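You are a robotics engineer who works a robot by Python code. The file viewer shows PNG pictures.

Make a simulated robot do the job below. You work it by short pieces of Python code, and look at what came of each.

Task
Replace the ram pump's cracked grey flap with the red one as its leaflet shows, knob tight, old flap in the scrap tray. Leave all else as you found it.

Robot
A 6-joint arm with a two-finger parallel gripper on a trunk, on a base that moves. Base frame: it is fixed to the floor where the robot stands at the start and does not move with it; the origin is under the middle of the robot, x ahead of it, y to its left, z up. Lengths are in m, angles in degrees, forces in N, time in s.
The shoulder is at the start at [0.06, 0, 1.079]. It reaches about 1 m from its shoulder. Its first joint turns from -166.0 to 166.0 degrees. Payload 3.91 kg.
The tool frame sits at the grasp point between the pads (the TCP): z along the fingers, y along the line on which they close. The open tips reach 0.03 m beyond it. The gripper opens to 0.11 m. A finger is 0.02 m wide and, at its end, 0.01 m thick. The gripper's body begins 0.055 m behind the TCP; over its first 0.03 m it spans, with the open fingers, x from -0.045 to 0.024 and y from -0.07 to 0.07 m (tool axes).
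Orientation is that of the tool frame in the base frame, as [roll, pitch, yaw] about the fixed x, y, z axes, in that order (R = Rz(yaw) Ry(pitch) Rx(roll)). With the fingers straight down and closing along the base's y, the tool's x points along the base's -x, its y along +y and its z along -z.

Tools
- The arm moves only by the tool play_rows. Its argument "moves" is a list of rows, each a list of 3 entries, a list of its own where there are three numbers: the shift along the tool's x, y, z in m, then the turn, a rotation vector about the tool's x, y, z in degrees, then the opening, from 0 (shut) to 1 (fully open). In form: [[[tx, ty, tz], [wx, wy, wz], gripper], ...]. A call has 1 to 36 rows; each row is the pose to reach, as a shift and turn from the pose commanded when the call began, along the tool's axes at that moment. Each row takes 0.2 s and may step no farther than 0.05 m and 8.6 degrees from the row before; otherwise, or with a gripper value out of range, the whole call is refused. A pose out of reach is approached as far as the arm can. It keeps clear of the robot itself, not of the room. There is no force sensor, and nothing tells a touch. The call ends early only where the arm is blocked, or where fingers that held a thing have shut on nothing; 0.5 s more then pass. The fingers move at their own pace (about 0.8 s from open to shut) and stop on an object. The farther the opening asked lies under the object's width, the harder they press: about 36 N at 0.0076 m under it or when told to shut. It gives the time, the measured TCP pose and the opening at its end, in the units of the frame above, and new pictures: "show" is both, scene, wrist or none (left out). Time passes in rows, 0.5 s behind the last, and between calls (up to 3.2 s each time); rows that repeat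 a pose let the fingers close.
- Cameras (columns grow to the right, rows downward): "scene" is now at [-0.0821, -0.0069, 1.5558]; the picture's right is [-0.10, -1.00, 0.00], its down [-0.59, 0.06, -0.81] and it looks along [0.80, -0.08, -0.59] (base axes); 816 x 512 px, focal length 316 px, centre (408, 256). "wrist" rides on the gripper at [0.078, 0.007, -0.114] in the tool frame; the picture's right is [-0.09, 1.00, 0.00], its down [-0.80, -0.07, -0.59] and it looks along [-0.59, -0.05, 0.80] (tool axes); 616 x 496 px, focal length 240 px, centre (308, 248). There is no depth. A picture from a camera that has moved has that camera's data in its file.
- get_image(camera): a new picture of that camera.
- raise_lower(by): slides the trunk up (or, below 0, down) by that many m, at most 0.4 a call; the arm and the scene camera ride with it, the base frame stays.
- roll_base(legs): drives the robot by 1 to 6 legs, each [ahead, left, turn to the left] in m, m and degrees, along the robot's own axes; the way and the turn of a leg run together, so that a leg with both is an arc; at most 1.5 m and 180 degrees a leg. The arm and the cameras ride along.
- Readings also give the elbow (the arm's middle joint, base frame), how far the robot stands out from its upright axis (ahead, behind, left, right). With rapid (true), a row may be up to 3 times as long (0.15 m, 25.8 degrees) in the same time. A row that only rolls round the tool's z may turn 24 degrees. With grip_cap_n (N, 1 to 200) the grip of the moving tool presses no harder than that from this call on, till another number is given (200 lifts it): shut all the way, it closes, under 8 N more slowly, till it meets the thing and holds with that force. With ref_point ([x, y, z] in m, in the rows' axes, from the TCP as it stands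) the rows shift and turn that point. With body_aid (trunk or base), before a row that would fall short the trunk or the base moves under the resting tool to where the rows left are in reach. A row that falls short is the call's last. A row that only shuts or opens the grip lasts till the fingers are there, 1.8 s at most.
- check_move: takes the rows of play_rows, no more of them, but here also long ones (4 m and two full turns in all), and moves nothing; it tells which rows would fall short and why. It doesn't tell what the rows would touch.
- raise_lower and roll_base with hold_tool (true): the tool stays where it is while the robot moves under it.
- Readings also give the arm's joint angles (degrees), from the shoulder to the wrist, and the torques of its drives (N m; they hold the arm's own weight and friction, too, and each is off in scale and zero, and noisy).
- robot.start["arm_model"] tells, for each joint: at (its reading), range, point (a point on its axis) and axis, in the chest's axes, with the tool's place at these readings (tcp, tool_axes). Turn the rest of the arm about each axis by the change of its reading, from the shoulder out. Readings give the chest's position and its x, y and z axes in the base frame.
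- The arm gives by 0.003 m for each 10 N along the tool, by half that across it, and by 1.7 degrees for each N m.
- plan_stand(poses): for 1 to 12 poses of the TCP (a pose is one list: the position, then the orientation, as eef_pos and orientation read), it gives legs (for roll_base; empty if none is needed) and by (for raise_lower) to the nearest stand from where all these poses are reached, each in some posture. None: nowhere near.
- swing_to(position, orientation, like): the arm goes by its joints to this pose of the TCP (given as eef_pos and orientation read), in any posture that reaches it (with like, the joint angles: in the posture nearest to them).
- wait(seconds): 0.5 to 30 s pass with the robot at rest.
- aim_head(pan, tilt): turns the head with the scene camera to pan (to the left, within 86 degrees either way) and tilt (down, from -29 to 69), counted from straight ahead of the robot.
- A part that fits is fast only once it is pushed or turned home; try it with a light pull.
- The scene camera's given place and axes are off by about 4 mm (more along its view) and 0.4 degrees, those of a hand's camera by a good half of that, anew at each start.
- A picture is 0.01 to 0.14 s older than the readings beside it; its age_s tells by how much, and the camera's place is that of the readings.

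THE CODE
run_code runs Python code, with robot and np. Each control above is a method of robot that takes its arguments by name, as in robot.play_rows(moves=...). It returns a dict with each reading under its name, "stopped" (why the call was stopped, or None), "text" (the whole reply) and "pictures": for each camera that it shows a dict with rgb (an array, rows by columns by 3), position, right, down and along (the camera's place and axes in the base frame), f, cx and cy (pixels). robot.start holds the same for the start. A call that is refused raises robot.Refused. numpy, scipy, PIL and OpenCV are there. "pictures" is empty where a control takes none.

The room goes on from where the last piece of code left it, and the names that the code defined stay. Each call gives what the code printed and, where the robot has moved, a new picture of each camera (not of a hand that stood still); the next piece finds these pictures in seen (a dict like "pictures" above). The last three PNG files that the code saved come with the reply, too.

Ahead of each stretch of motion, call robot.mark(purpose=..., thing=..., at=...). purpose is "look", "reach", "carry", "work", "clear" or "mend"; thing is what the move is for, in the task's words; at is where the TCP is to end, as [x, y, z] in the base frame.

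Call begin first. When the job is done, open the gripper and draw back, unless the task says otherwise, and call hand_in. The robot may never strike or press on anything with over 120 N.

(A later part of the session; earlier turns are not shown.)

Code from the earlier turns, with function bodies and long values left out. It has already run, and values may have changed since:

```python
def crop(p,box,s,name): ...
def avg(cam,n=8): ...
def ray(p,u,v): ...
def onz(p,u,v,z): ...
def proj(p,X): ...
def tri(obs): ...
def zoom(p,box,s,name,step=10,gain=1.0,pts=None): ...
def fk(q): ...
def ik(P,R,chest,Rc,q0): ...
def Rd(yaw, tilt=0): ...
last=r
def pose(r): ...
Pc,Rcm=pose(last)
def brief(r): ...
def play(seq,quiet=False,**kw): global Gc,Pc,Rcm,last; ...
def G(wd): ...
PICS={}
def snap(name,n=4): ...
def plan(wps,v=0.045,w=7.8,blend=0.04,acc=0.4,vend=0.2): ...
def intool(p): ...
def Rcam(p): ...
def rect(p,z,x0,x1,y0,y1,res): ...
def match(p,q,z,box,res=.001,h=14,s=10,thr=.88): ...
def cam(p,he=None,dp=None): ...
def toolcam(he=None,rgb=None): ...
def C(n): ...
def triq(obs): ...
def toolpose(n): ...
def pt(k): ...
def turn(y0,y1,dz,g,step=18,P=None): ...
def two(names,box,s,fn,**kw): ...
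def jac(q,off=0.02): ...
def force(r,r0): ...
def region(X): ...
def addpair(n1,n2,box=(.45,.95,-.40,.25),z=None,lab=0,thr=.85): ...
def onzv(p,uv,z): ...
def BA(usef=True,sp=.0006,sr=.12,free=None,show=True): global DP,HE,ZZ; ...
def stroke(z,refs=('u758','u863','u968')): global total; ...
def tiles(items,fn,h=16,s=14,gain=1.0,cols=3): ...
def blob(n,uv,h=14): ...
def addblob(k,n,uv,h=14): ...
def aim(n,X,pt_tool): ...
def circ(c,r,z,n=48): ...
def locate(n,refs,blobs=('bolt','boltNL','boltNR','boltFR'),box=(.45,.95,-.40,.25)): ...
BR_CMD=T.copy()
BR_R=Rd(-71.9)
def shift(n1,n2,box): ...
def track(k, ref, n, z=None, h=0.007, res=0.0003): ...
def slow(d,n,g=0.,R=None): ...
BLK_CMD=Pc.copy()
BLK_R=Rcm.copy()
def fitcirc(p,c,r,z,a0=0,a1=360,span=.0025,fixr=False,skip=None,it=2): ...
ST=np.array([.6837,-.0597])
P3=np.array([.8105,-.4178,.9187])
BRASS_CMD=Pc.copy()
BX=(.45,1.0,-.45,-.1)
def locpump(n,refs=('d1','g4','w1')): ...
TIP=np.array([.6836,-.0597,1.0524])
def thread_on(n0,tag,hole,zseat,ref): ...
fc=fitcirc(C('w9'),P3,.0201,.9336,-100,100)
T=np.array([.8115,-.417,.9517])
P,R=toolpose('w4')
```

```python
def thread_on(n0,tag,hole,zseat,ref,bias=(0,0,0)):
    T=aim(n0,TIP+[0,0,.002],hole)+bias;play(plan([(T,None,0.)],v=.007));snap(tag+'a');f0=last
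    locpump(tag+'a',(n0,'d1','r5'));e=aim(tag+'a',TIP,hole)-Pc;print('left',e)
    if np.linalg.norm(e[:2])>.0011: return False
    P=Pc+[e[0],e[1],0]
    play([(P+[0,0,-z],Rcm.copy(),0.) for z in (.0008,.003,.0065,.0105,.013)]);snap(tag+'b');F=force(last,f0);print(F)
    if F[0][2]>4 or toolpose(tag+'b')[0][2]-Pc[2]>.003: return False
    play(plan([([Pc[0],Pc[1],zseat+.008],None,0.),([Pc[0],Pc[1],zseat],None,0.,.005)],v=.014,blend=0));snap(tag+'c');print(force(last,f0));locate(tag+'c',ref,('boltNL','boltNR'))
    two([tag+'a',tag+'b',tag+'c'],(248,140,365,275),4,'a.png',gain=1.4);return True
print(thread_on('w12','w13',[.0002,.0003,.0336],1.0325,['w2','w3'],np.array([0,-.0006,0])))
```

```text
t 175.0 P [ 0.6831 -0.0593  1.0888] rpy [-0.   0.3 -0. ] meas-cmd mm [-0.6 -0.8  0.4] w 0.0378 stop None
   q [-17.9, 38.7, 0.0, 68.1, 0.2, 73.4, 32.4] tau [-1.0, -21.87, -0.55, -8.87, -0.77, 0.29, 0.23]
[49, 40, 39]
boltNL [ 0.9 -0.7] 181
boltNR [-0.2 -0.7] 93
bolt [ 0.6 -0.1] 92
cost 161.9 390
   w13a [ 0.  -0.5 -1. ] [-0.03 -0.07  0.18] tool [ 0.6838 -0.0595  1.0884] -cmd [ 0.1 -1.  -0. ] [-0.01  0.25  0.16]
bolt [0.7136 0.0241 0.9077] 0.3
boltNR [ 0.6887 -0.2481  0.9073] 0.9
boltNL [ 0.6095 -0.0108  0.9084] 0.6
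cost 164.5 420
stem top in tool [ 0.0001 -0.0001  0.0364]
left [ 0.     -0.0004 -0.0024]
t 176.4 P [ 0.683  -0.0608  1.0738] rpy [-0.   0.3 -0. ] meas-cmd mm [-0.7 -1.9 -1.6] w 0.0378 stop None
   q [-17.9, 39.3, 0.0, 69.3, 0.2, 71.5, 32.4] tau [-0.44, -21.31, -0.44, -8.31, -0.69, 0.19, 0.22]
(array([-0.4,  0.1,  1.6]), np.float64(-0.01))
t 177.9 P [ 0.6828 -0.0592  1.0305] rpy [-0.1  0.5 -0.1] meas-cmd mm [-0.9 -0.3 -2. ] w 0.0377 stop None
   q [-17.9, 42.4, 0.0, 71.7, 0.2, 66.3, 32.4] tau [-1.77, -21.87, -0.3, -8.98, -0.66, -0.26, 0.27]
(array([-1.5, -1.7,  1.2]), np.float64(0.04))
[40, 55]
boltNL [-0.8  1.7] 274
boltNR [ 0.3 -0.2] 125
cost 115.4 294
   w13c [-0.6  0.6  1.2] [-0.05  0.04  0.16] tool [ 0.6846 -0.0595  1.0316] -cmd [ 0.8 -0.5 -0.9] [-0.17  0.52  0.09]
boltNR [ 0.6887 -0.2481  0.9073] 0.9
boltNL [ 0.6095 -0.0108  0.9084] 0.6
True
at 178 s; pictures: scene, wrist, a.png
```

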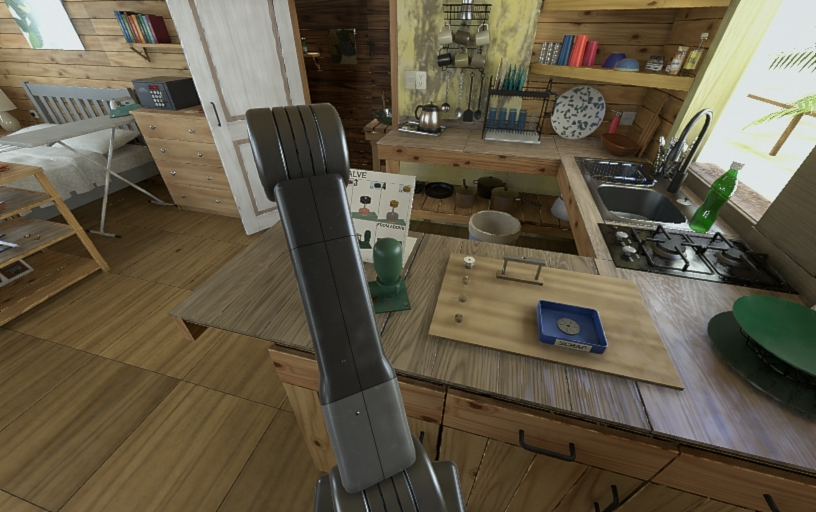

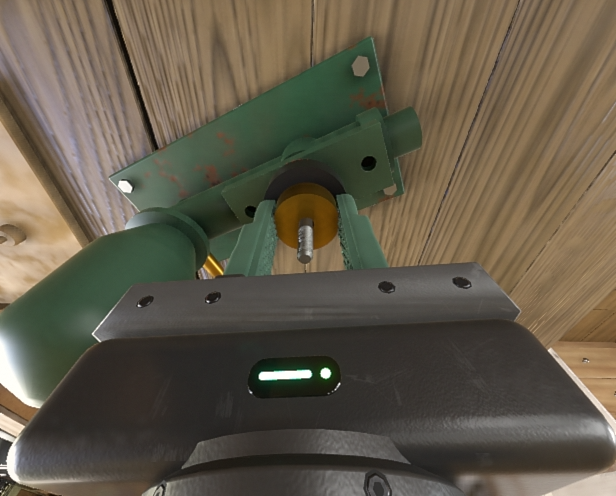

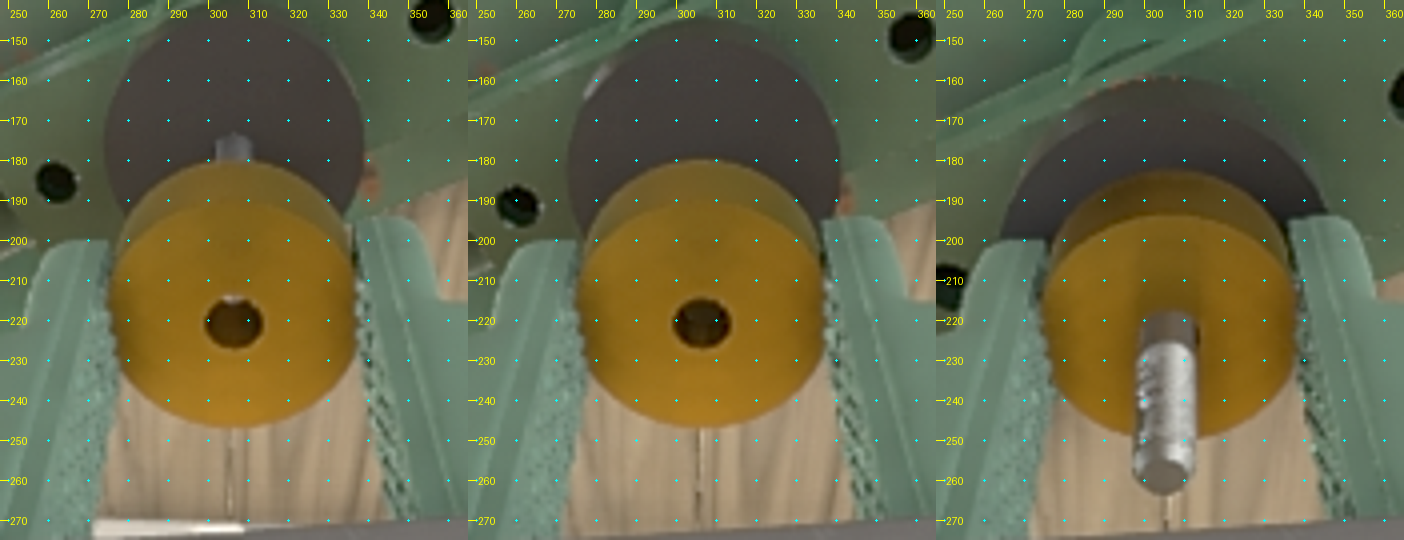

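```python
robot.mark(purpose='clear',thing='brass weight',at=[.684,-.06,1.11])
play([(Pc.copy(),Rcm.copy(),G(.054))]);snap('w14');locate('w14',['w2','w3','w13c'],('boltNL','boltNR'))
for n in ['w2','w3','w13c','w14']: print(n,fitcirc(C(n),ST,.02,1.016,skip=lambda t:60<t%180<120),fitcirc(C(n),ST,.02,1.0,120,240,fixr=True),fitcirc(C(n),ST,.028,1.0,120,240,fixr=True))
two(['w2','w13c','w14'],(258,150,355,275),5,'a.png',gain=1.4)
```

```text
t 178.7 P [ 0.6839 -0.0584  1.0323] rpy [ 0.   0.4 -0.1] meas-cmd mm [ 0.2  0.5 -0.2] w 0.0538 stop None
   q [-17.9, 42.3, 0.0, 71.7, 0.2, 66.2, 32.4] tau [-0.81, -21.0, -0.53, -7.52, -0.59, 0.27, 0.22]
[43, 34, 29]
boltNL [ 0.4 -0.5] 272
boltNR [ 0.  -0.8] 125
cost 131.3 320
   w14 [ 0.3 -0.6  0.5] [ 0.06 -0.02  0.09] tool [ 0.6845 -0.0596  1.0332] -cmd [ 0.8 -0.7  0.7] [-0.08  0.33  0.09]
boltNR [ 0.6887 -0.2481  0.9073] 0.9
boltNL [ 0.6095 -0.0108  0.9084] 0.5
w2 (array([ 0.6842, -0.0596]), np.float64(0.02005), 50, 62) (array([ 0.6842, -0.0596]), 0.02, 29, 30) (array([ 0.6841, -0.0597]), 0.028, 27, 30)
w3 (array([ 0.6843, -0.059 ]), np.float64(0.02008), 55, 62) (array([ 0.6843, -0.0588]), 0.02, 25, 30) (array([ 0.6842, -0.0598]), 0.028, 27, 30)
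w13c (array([ 0.6857, -0.0594]), np.float64(0.02012), 52, 62) (array([ 0.6851, -0.0594]), 0.02, 26, 30) (array([ 0.6835, -0.0597]), 0.028, 29, 30)
w14 (array([ 0.6842, -0.0601]), np.float64(0.02008), 55, 62) (array([ 0.6842, -0.0599]), 0.02, 27, 30) (array([ 0.6834, -0.0597]), 0.028, 26, 30)
at 179 s; pictures: scene, wrist, a.png
```

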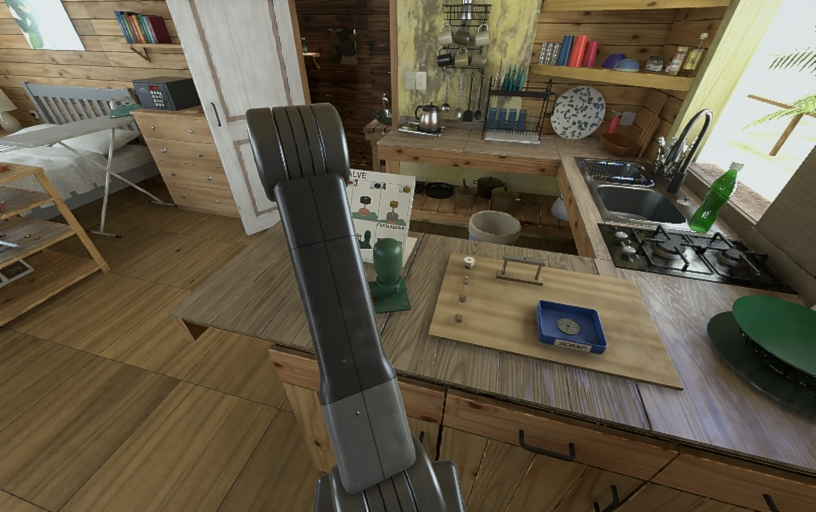

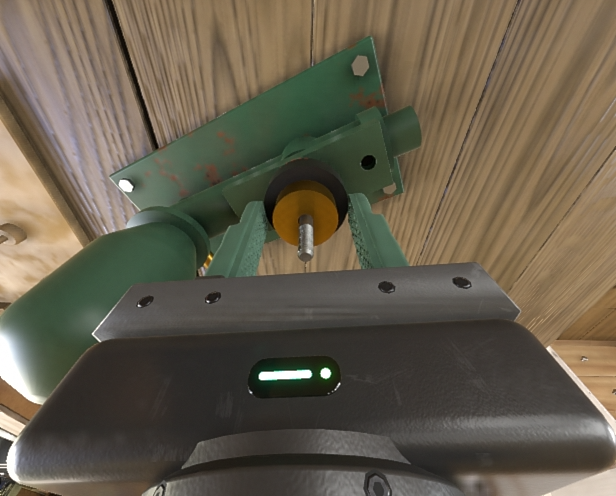

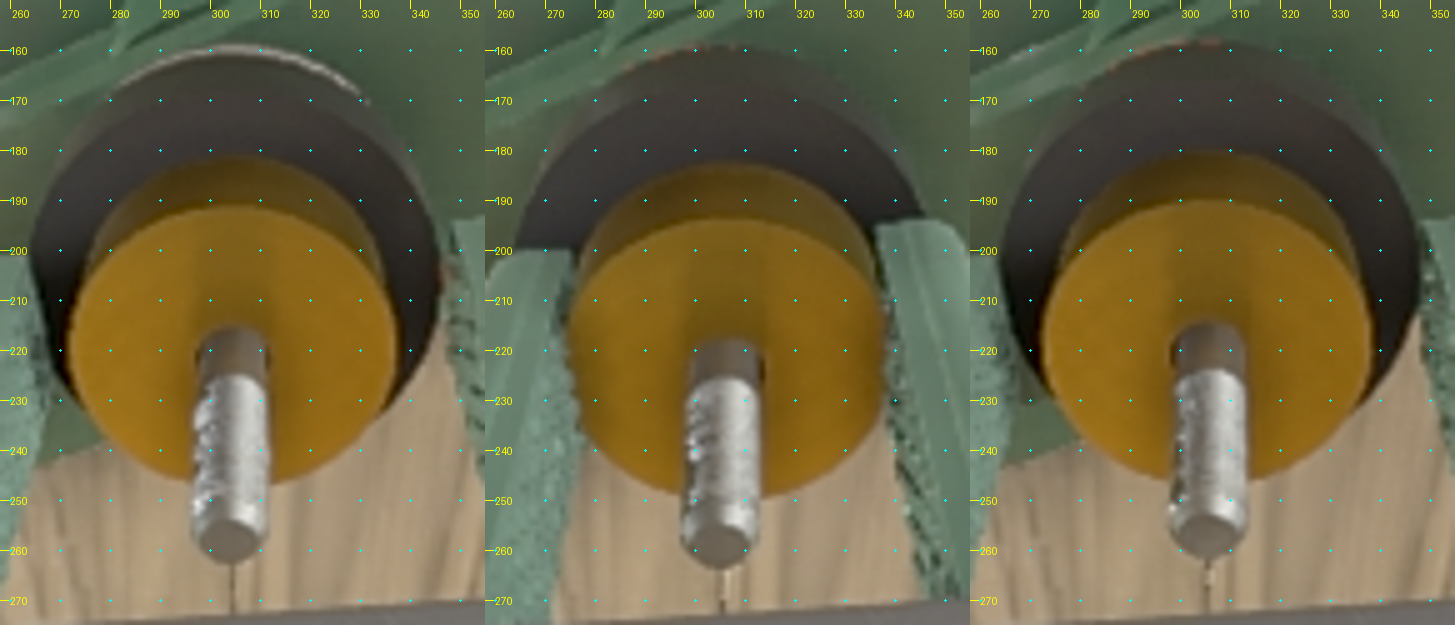

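```python
robot.mark(purpose='reach',thing='bridge',at=BLK_CMD.tolist())
play(plan([([Pc[0],Pc[1],1.165],None,None,.035),([.76,-.31,1.162],Rd(-48),G(.046)),(BLK_CMD+[0,.001,.10],BLK_R,G(.04)),(BLK_CMD+[0,.001,.035],None,None,.022)],blend=.035));a=snap('b11')
for k in ['bc1','bc2']: track(k,'b7','b10');track(k,'b7','b11')
BA(free=['b10','b11'])
two(['b10','b11'],(260,60,345,275),6,'a.png')
S5=avg('scene',4);zoom(S5,(295,240,385,320),10,'c.png',gain=1.3)
```

```text
t 184.0 P [ 0.8537 -0.5836  1.039 ] rpy [ -0.5   0.1 -96.6] meas-cmd mm [ 0.5 -1.3 -1.3] w 0.041 stop None
   q [31.6, 65.2, 0.0, 26.3, 0.1, 88.9, 79.6] tau [-0.74, -29.61, -0.3, -9.12, -0.75, 0.24, 0.29]
cost 10.3 44
   b10 [-0.2  0.6  0.1] [0.09 0.04 0.05] tool [ 0.8521 -0.5827  1.0035] -cmd [-1.1  0.6 -1.8] [0.26 0.21 0.2 ]
   b11 [-1.   1.2 -0.1] [ 0.2   0.16 -0.02] tool [ 0.8529 -0.582   1.0394] -cmd [-0.3  0.3 -0.9] [0.45 0.66 0.1 ]
bc1 [ 0.8452 -0.5118  0.9184] 0.2
bc2 [ 0.8745 -0.5152  0.9191] 0.3
at 184 s; pictures: scene, wrist, a.png, c.png
```

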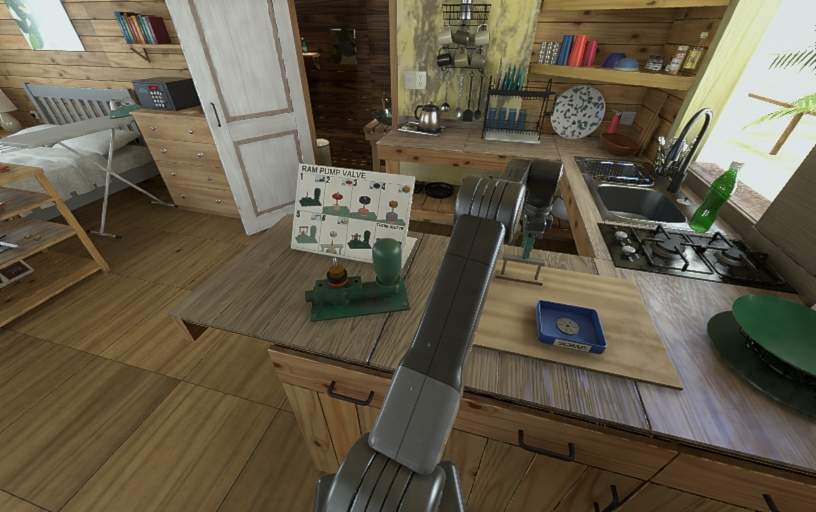

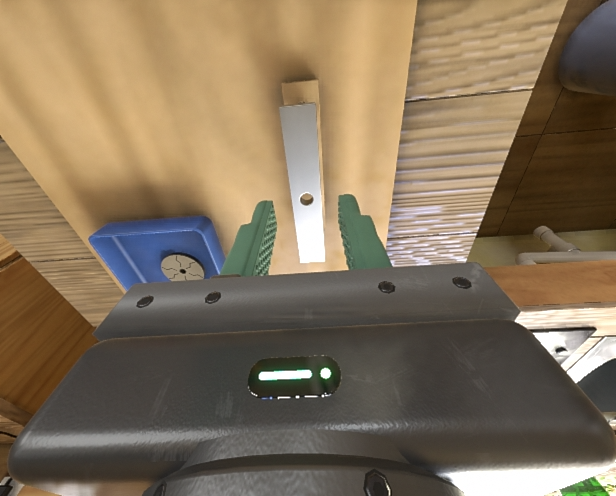

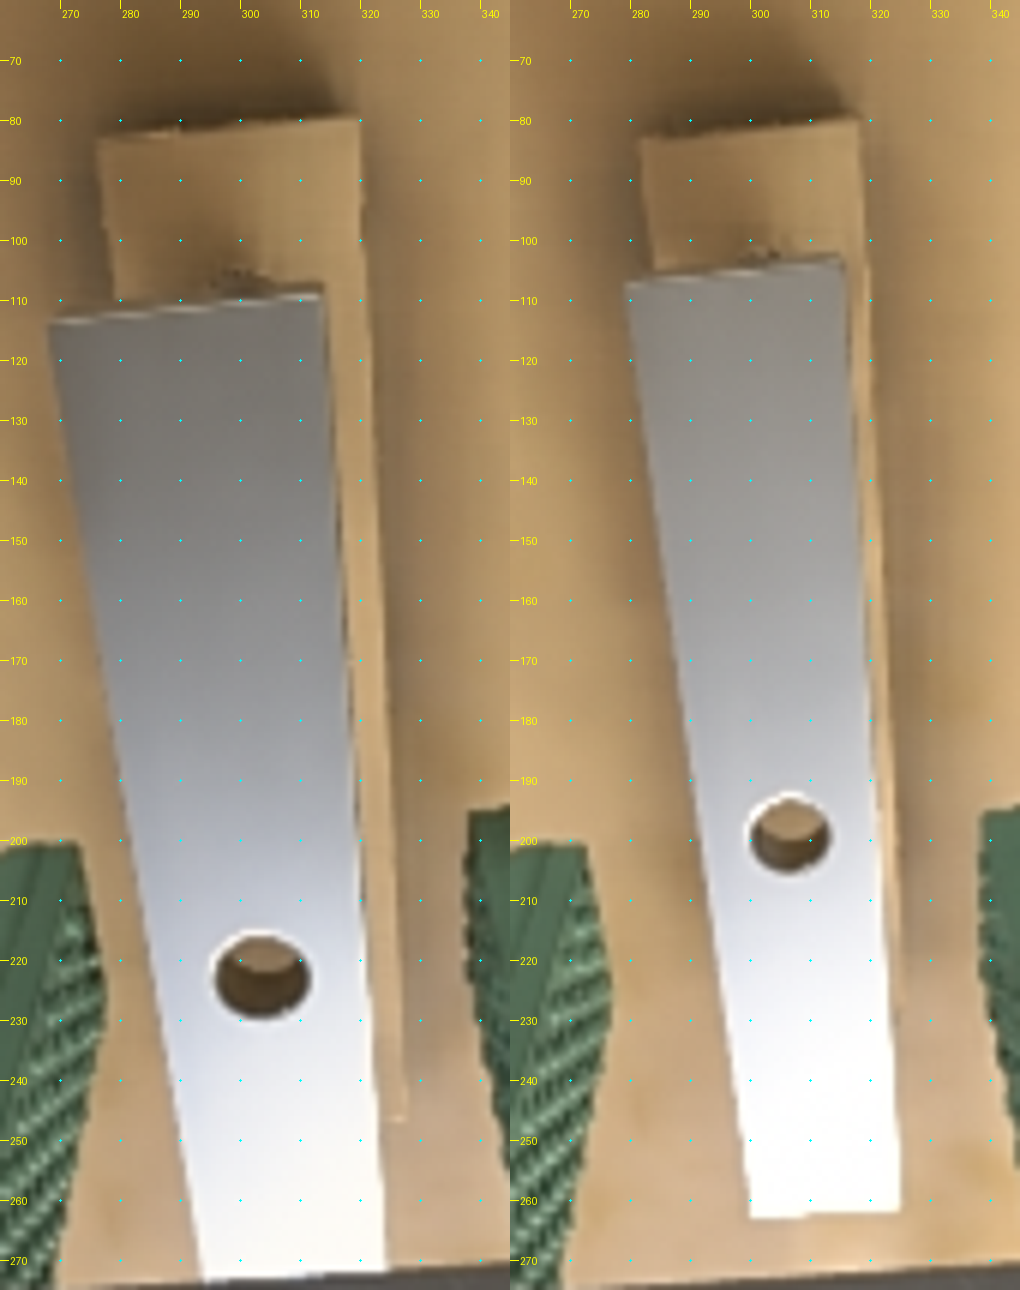

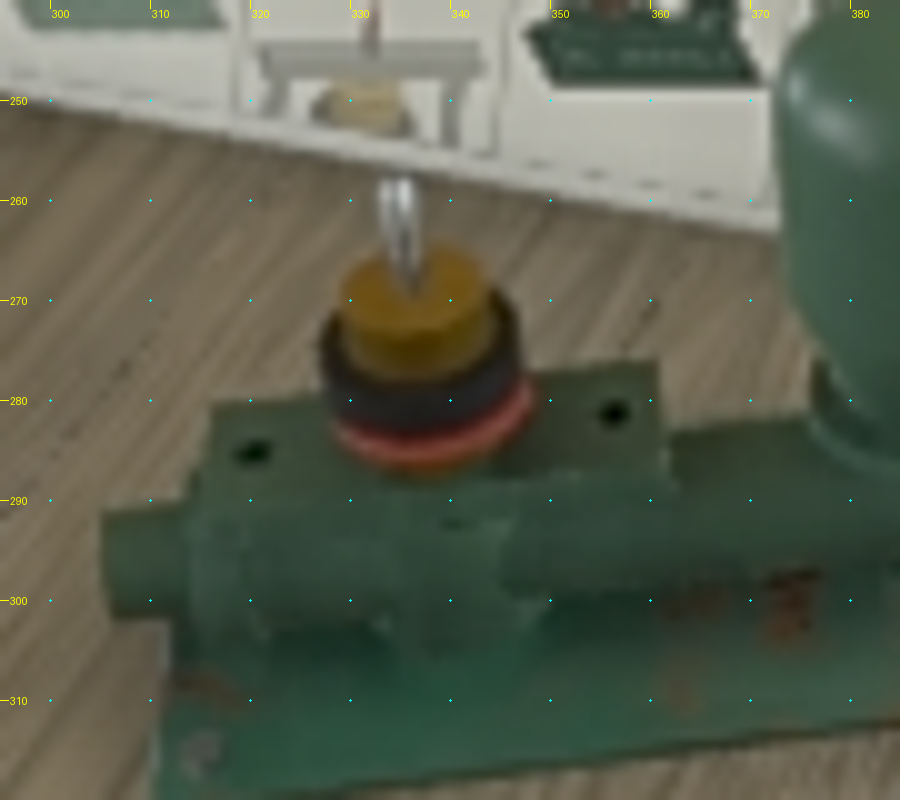

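```python
T=BLK_CMD+[-.0006,0,.0003]
play(plan([(T,None,G(.036))],v=.02));snap('b12')
play([(T,Rcm.copy(),0.)]);snap('b13')
robot.mark(purpose='carry',thing='bridge',at=BR_CMD.tolist())
play(plan([(T+[0,0,.02],None,0.,.01),(T+[-.01,0,.10],None,0.),([.76,-.35,1.222],Rd(-85),0.),(BR_CMD+[0,0,.168],BR_R,0.),(BR_CMD+[0,0,.038],None,0.,.022)],blend=.03));a=snap('b14')
locate('b14',['b1','b4'],('bolt','boltNL'))
two(['b4','b13','b14'],(260,85,345,275),6,'a.png',gain=1.2)
```

```text
t 185.2 P [ 0.8517 -0.5847  1.0031] rpy [ -0.1   0.4 -96.6] meas-cmd mm [-0.9 -1.4 -2.5] w 0.0377 stop None
   q [31.8, 66.1, 0.0, 29.9, 0.3, 84.0, 79.3] tau [-1.16, -30.02, -0.17, -9.11, -0.7, 0.3, 0.27]
t 186.0 P [ 0.8521 -0.5845  1.003 ] rpy [ -0.1   0.4 -96.6] meas-cmd mm [-0.5 -1.2 -2.6] w 0.0216 stop None
   q [31.8, 66.2, 0.0, 29.8, 0.4, 84.1, 79.3] tau [-0.67, -29.84, -0.59, -8.53, -0.69, 0.32, 0.23]
t 191.9 P [ 0.6832 -0.0608  1.0904] rpy [  0.2   0.  -72. ] meas-cmd mm [ 0.3 -1.2  0. ] w 0.0216 stop None
   q [-17.9, 38.3, 0.0, 68.4, 0.0, 73.2, 104.4] tau [-0.7, -22.92, -0.5, -9.01, -0.76, 0.18, 0.21]
[72, 71]
bolt [-0.2  0.4] 173
boltNL [-0.2  0.1] 160
cost 69.3 382
   b14 [-0.   0.2 -0.3] [0.01 0.01 0.12] tool [ 0.6829 -0.0606  1.0908] -cmd [-0.  -1.   0.5] [ 0.   -0.07  0.06]
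bolt [0.7136 0.024  0.9078] 0.3
boltNL [ 0.6095 -0.0108  0.9084] 0.6
at 192 s; pictures: scene, wrist, a.png
```

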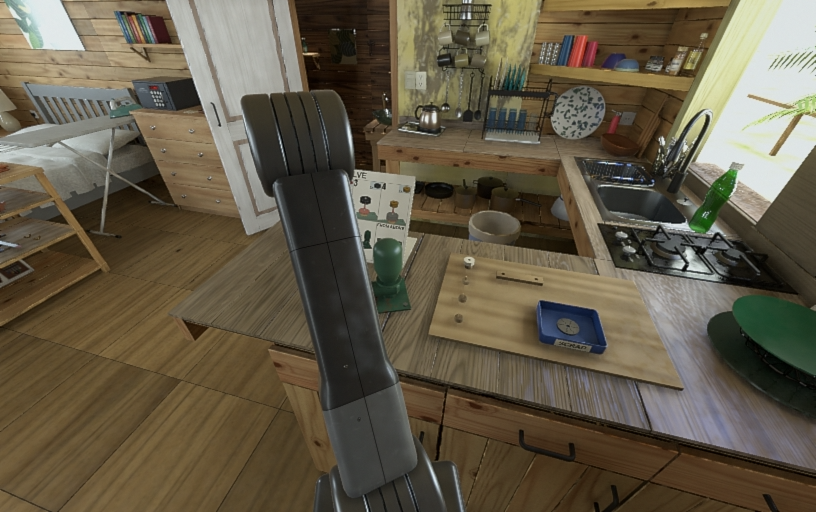

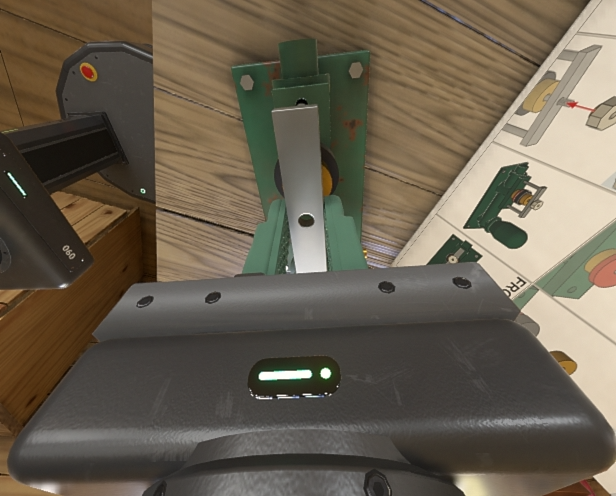

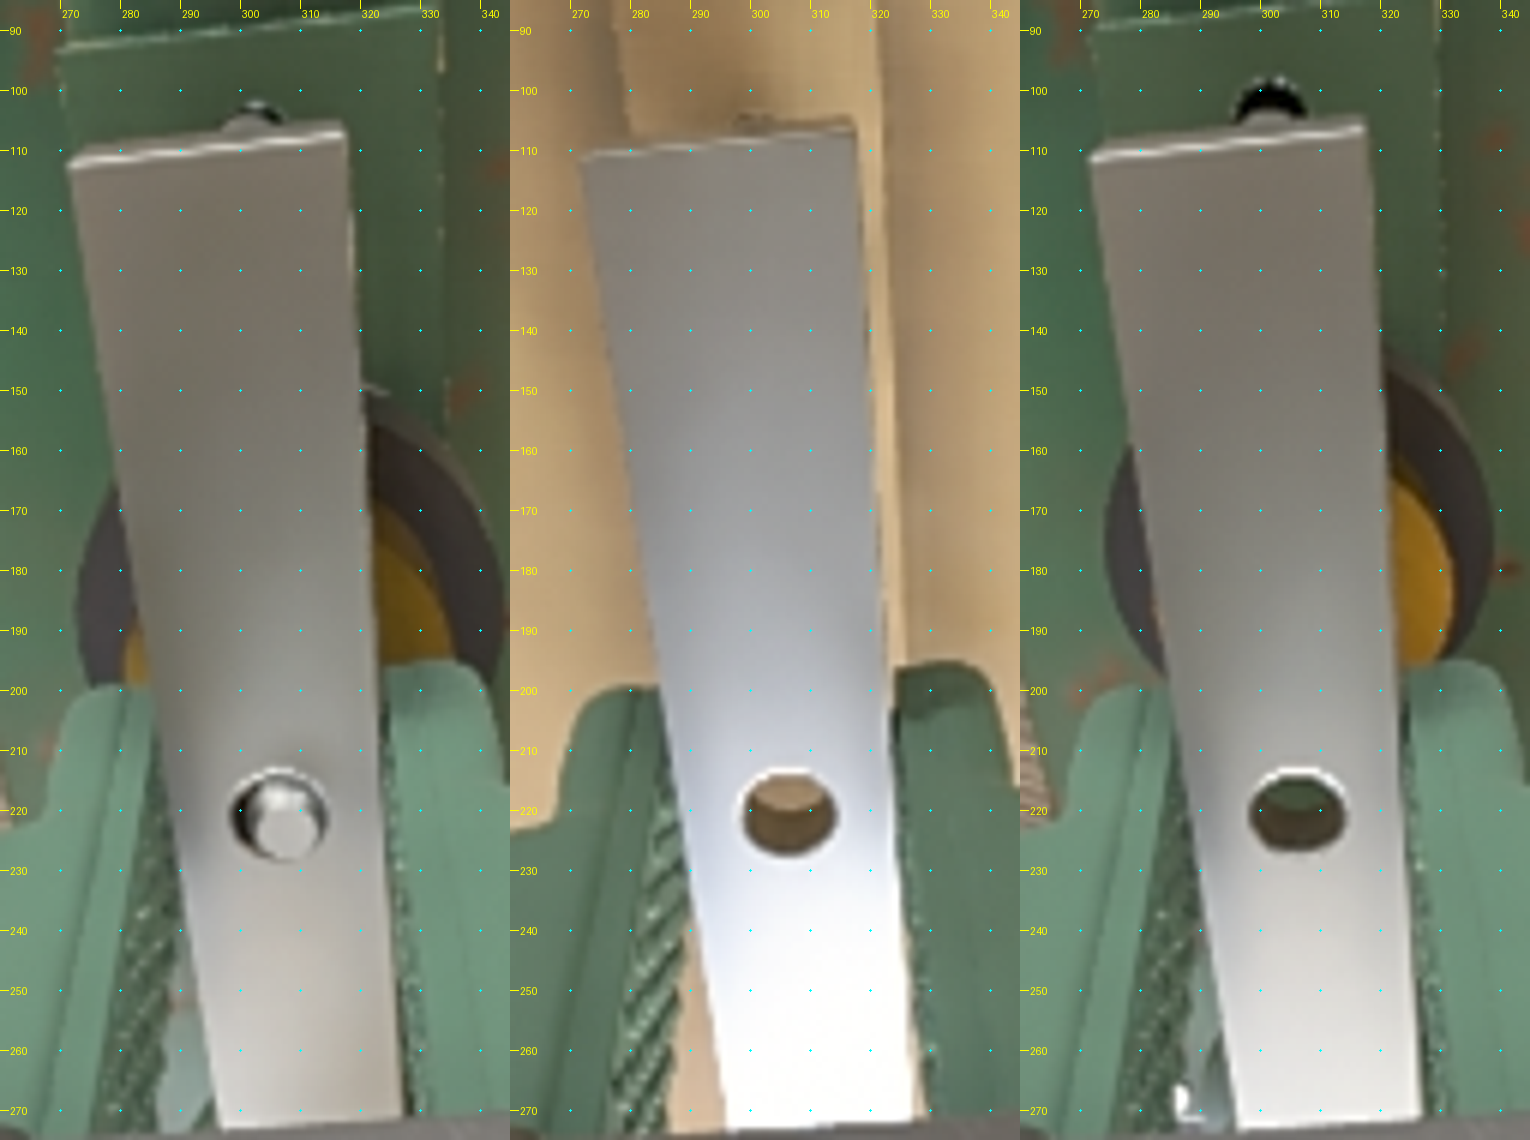

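```python
P,R=toolpose('b3');H=R.T@(np.r_[TIP[:2],1.028]-P)+[.0005,0,-.0004];print(H)
print(fitcirc(toolcam(rgb=PICS['b14']['rgb']),[0,0],.0048,.0167,100,260,span=.0012,fixr=True),fitcirc(toolcam(rgb=PICS['b5']['rgb']),[0,0],.0048,.0171,100,260,span=.0012,fixr=True))
FH=[np.array([.668,-.012,.963]),np.array([.700,-.1072,.963])]
LEG=[R.T@(f-P)+[.0005,0,-.0004] for f in FH];print(LEG)
T=aim('b14',TIP+[0,0,.002],H);print(T)
play(plan([(T,None,0.)],v=.006));snap('b15');free_b=last
locate('b15',['b14','b4'],('bolt','boltNL'))
P,R=toolpose('b15');print('hole',TIP-(P+R@H),'legs',[f-(P+R@l) for f,l in zip(FH,LEG)])
tiles([('b6',(301,105)),('b7',(301,105)),('b15',(301,105)),('b4',(301,105)),('b3',(301,105)),('b15',(306,218),circ(TIP,.003,1.0524,24))],'a.png',h=12,s=20,gain=1.3)
```

```text
[0.0008 0.0005 0.0247]
(array([0.0007, 0.0002]), 0.0048, 30, 40) (array([-0.0001,  0.0002]), 0.0048, 38, 40)
[array([0.0506, 0.0009, 0.09  ]), array([-0.0498,  0.0017,  0.0894])]
[ 0.6834 -0.0596  1.0786]
t 193.1 P [ 0.6829 -0.0599  1.0784] rpy [  0.2   0.  -71.9] meas-cmd mm [-0.5 -0.3 -0.2] w 0.0216 stop None
   q [-18.0, 39.0, 0.0, 69.2, 0.0, 71.6, 104.5] tau [-0.58, -22.48, -0.61, -8.65, -0.81, 0.19, 0.15]
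[74, 78]
bolt [0.3 0.2] 187
boltNL [-0.  -0.2] 173
cost 74.4 404
   b15 [-0.1 -0.2 -0.7] [0.03 0.03 0.12] tool [ 0.6832 -0.0602  1.0786] -cmd [-0.2 -0.5 -0. ] [ 0.04 -0.01  0.04]
bolt [0.7136 0.024  0.9078] 0.3
boltNL [ 0.6095 -0.0108  0.9085] 0.6
hole [ 0.0002 -0.0005 -0.0015] legs [array([-0.0004, -0.0003, -0.0257]), array([-0.0004, -0.0003, -0.0262])]
at 193 s; pictures: scene, wrist, a.png
```

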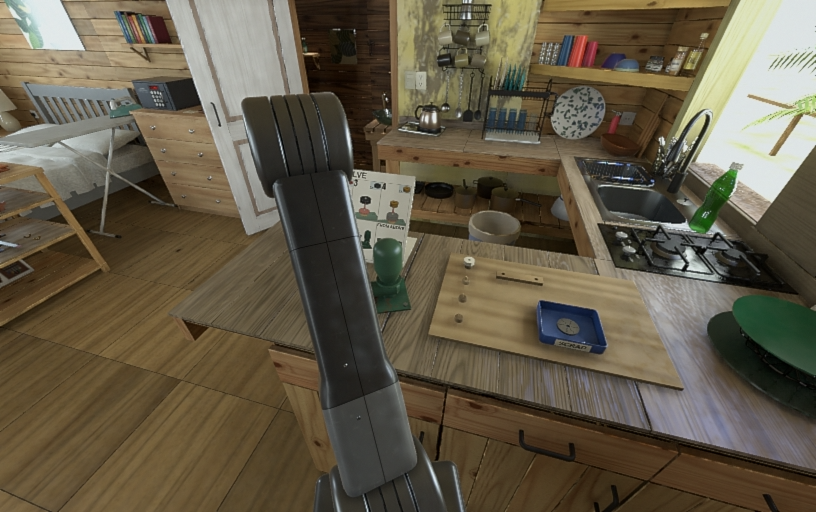

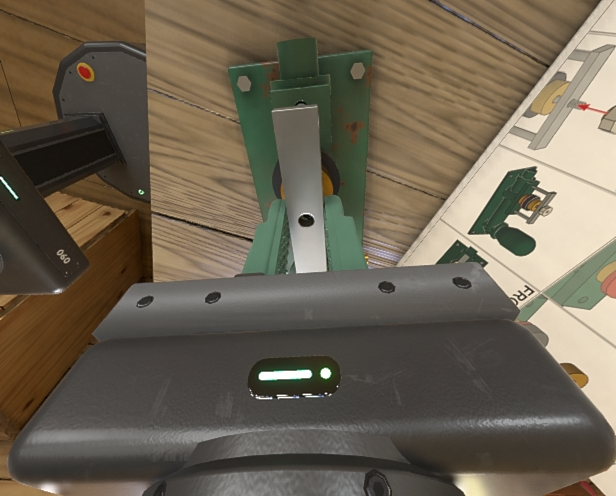

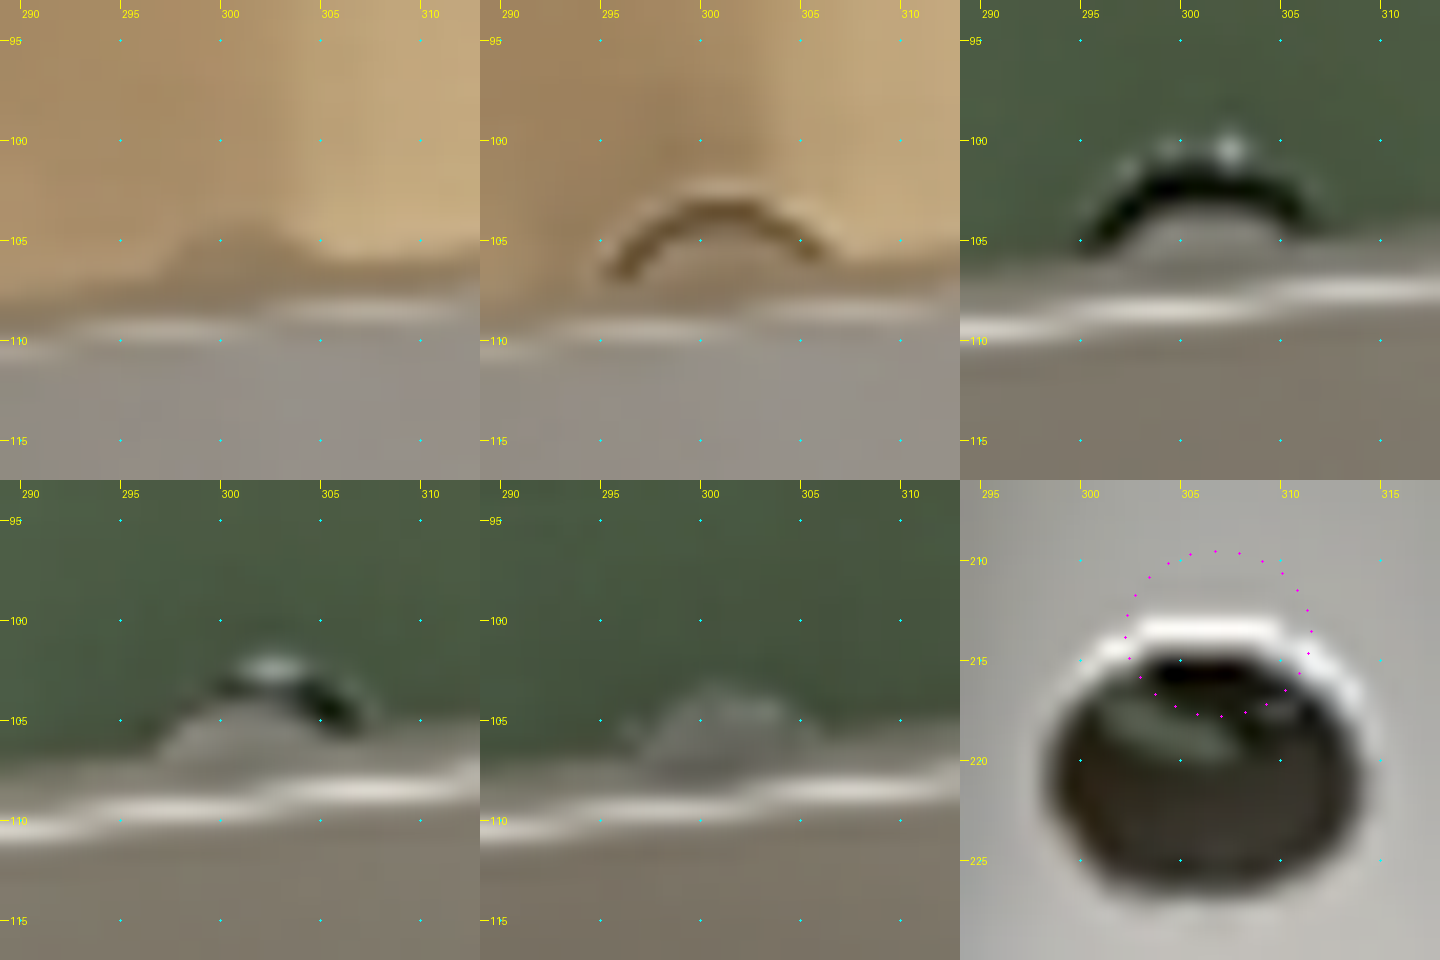

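```python
P=Pc+[-.0001,-.0004,0]
play([(P+[0,0,-z],Rcm.copy(),0.) for z in (.0007,.003,.0065,.0105,.013)]);snap('b16');F=force(last,free_b);print(F)
locate('b16',['b15','b4'],('bolt','boltNL'))
P,R=toolpose('b16');e=[f-(P+R@l) for f,l in zip(FH,LEG)];print('legs',e);e=np.mean(e,0)
if F[0][2]<4 and np.linalg.norm(e[:2])<.001:
    P=Pc+[e[0],e[1],0]
    play([(P+[0,0,-z],Rcm.copy(),0.) for z in (.001,.0035,.006,.009,.012,.0145,.0152)]);snap('b17');print(force(last,free_b))
    locate('b17',['b3','b2'],('bolt','boltNL'));P,R=toolpose('b17');print([f-(P+R@l) for f,l in zip(FH,LEG)])
    two(['b16','b17','b3'],(260,85,345,275),6,'a.png',gain=1.2)
```

```text
t 194.5 P [ 0.6828 -0.0601  1.0668] rpy [  0.2   0.  -71.9] meas-cmd mm [-0.5 -0.1  1.2] w 0.0216 stop None
   q [-17.9, 39.8, 0.0, 70.2, 0.0, 69.9, 104.5] tau [-0.79, -21.8, -0.61, -8.46, -0.76, 0.13, 0.22]
(array([-0.2, -0.2,  1.1]), np.float64(0.07))
[60, 75]
bolt [-0.7  2.2] 206
boltNL [0.4 1.9] 189
cost 94.7 374
   b16 [-0.4  1.7  1.4] [-0.03 -0.    0.  ] tool [ 0.683  -0.0603  1.0666] -cmd [-0.2 -0.3  1. ] [ 0.02 -0.06  0.04]
bolt [0.7136 0.024  0.9078] 0.3
boltNL [ 0.6095 -0.0108  0.9085] 0.6
legs [array([-0.0003, -0.0001, -0.0136]), array([-0.0002, -0.0001, -0.0142])]
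t 196.0 P [ 0.6821 -0.0605  1.0526] rpy [ -0.    0.3 -71.9] meas-cmd mm [-0.9 -0.4  2.2] w 0.0216 stop None
   q [-17.8, 40.6, 0.0, 71.2, 0.3, 68.0, 104.2] tau [-0.57, -19.86, -0.68, -7.86, -0.51, 0.26, 0.22]
(array([ 0.2, -0.3,  3.7]), np.float64(0.07))
[78, 68]
bolt [ 1.5 -0.2] 224
boltNL [ 1.7 -0.4] 208
cost 83.3 400
   b17 [-1.7  0.2  0.4] [-0.13 -0.04  0.05] tool [ 0.6826 -0.0609  1.0528] -cmd [-0.4 -0.7  2.4] [ 0.18 -0.03  0.07]
bolt [0.7136 0.024  0.9078] 0.3
boltNL [ 0.6095 -0.0108  0.9085] 0.6
[array([0.0003, 0.0002, 0.    ]), array([ 0.0003,  0.0002, -0.0003])]
at 196 s; pictures: scene, wrist, a.png
```

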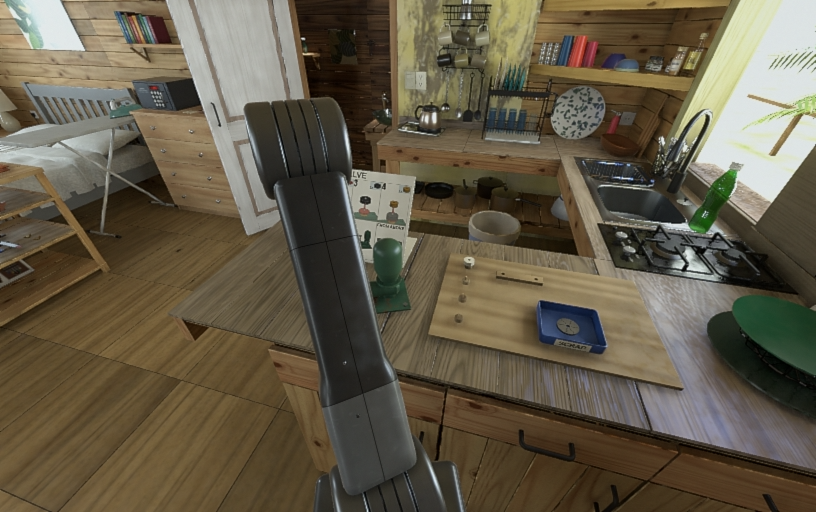

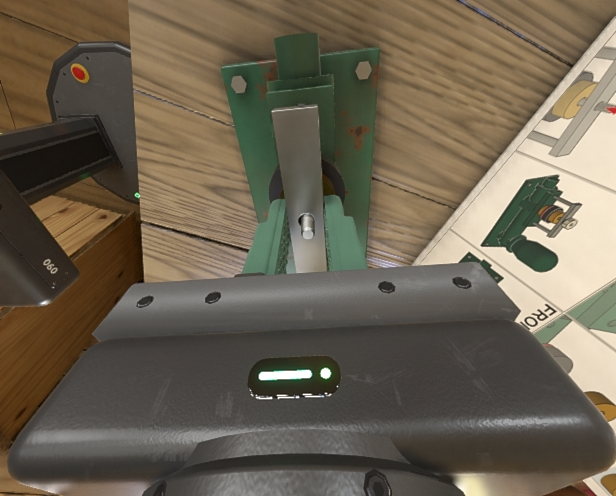

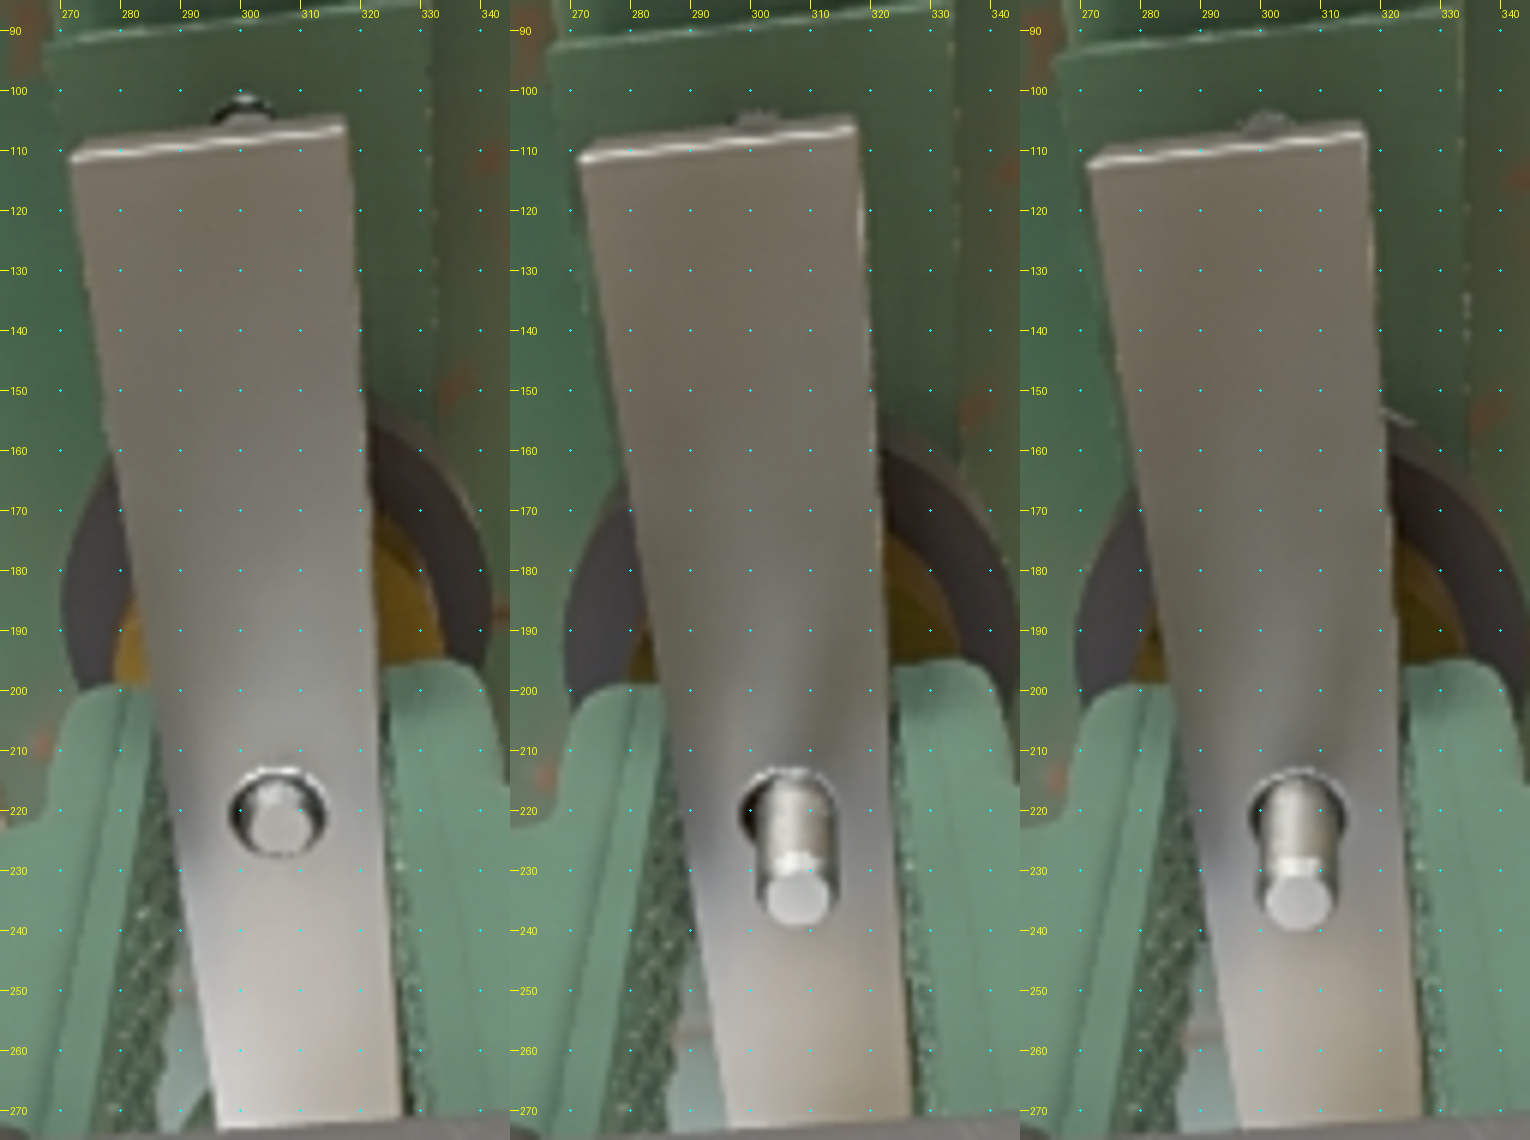

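```python
robot.mark(purpose='work',thing='bridge',at=[.6835,-.060,1.052])
d=Rcm@np.array([0,.0007,0]);P=Pc+d
play([(P+[0,0,-z],Rcm.copy(),0.) for z in (.001,.003,.005)]);snap('b18');print(force(last,free_b))
locate('b18',['b3','b17'],('bolt','boltNL'));P,R=toolpose('b18');print([f-(P+R@l) for f,l in zip(FH,LEG)])
two(['b17','b18','b3'],(260,85,345,275),6,'a.png',gain=1.2)
```

```text
t 196.8 P [ 0.6825 -0.0604  1.0525] rpy [  0.1   0.3 -71.8] meas-cmd mm [-1.2 -0.5  7.1] w 0.0216 stop None
   q [-17.8, 40.8, 0.0, 70.9, 0.2, 68.1, 104.1] tau [-1.54, -13.61, -0.38, -4.36, 0.15, -0.33, 0.31]
(array([-1.7, -1.7, 16.1]), np.float64(0.16))
[78, 78]
bolt [ 1.7 -0.3] 224
boltNL [ 1.8 -0.4] 208
cost 68.4 424
   b18 [-1.9  0.3  0.4] [-0.16 -0.05  0.04] tool [ 0.6828 -0.0606  1.0527] -cmd [-0.9 -0.7  7.3] [0.09 0.01 0.14]
bolt [0.7136 0.0241 0.9078] 0.4
boltNL [ 0.6094 -0.0108  0.9085] 0.6
[array([0.0002, 0.0001, 0.0001]), array([ 0.    ,  0.0001, -0.0003])]
at 197 s; pictures: scene, wrist, a.png
```

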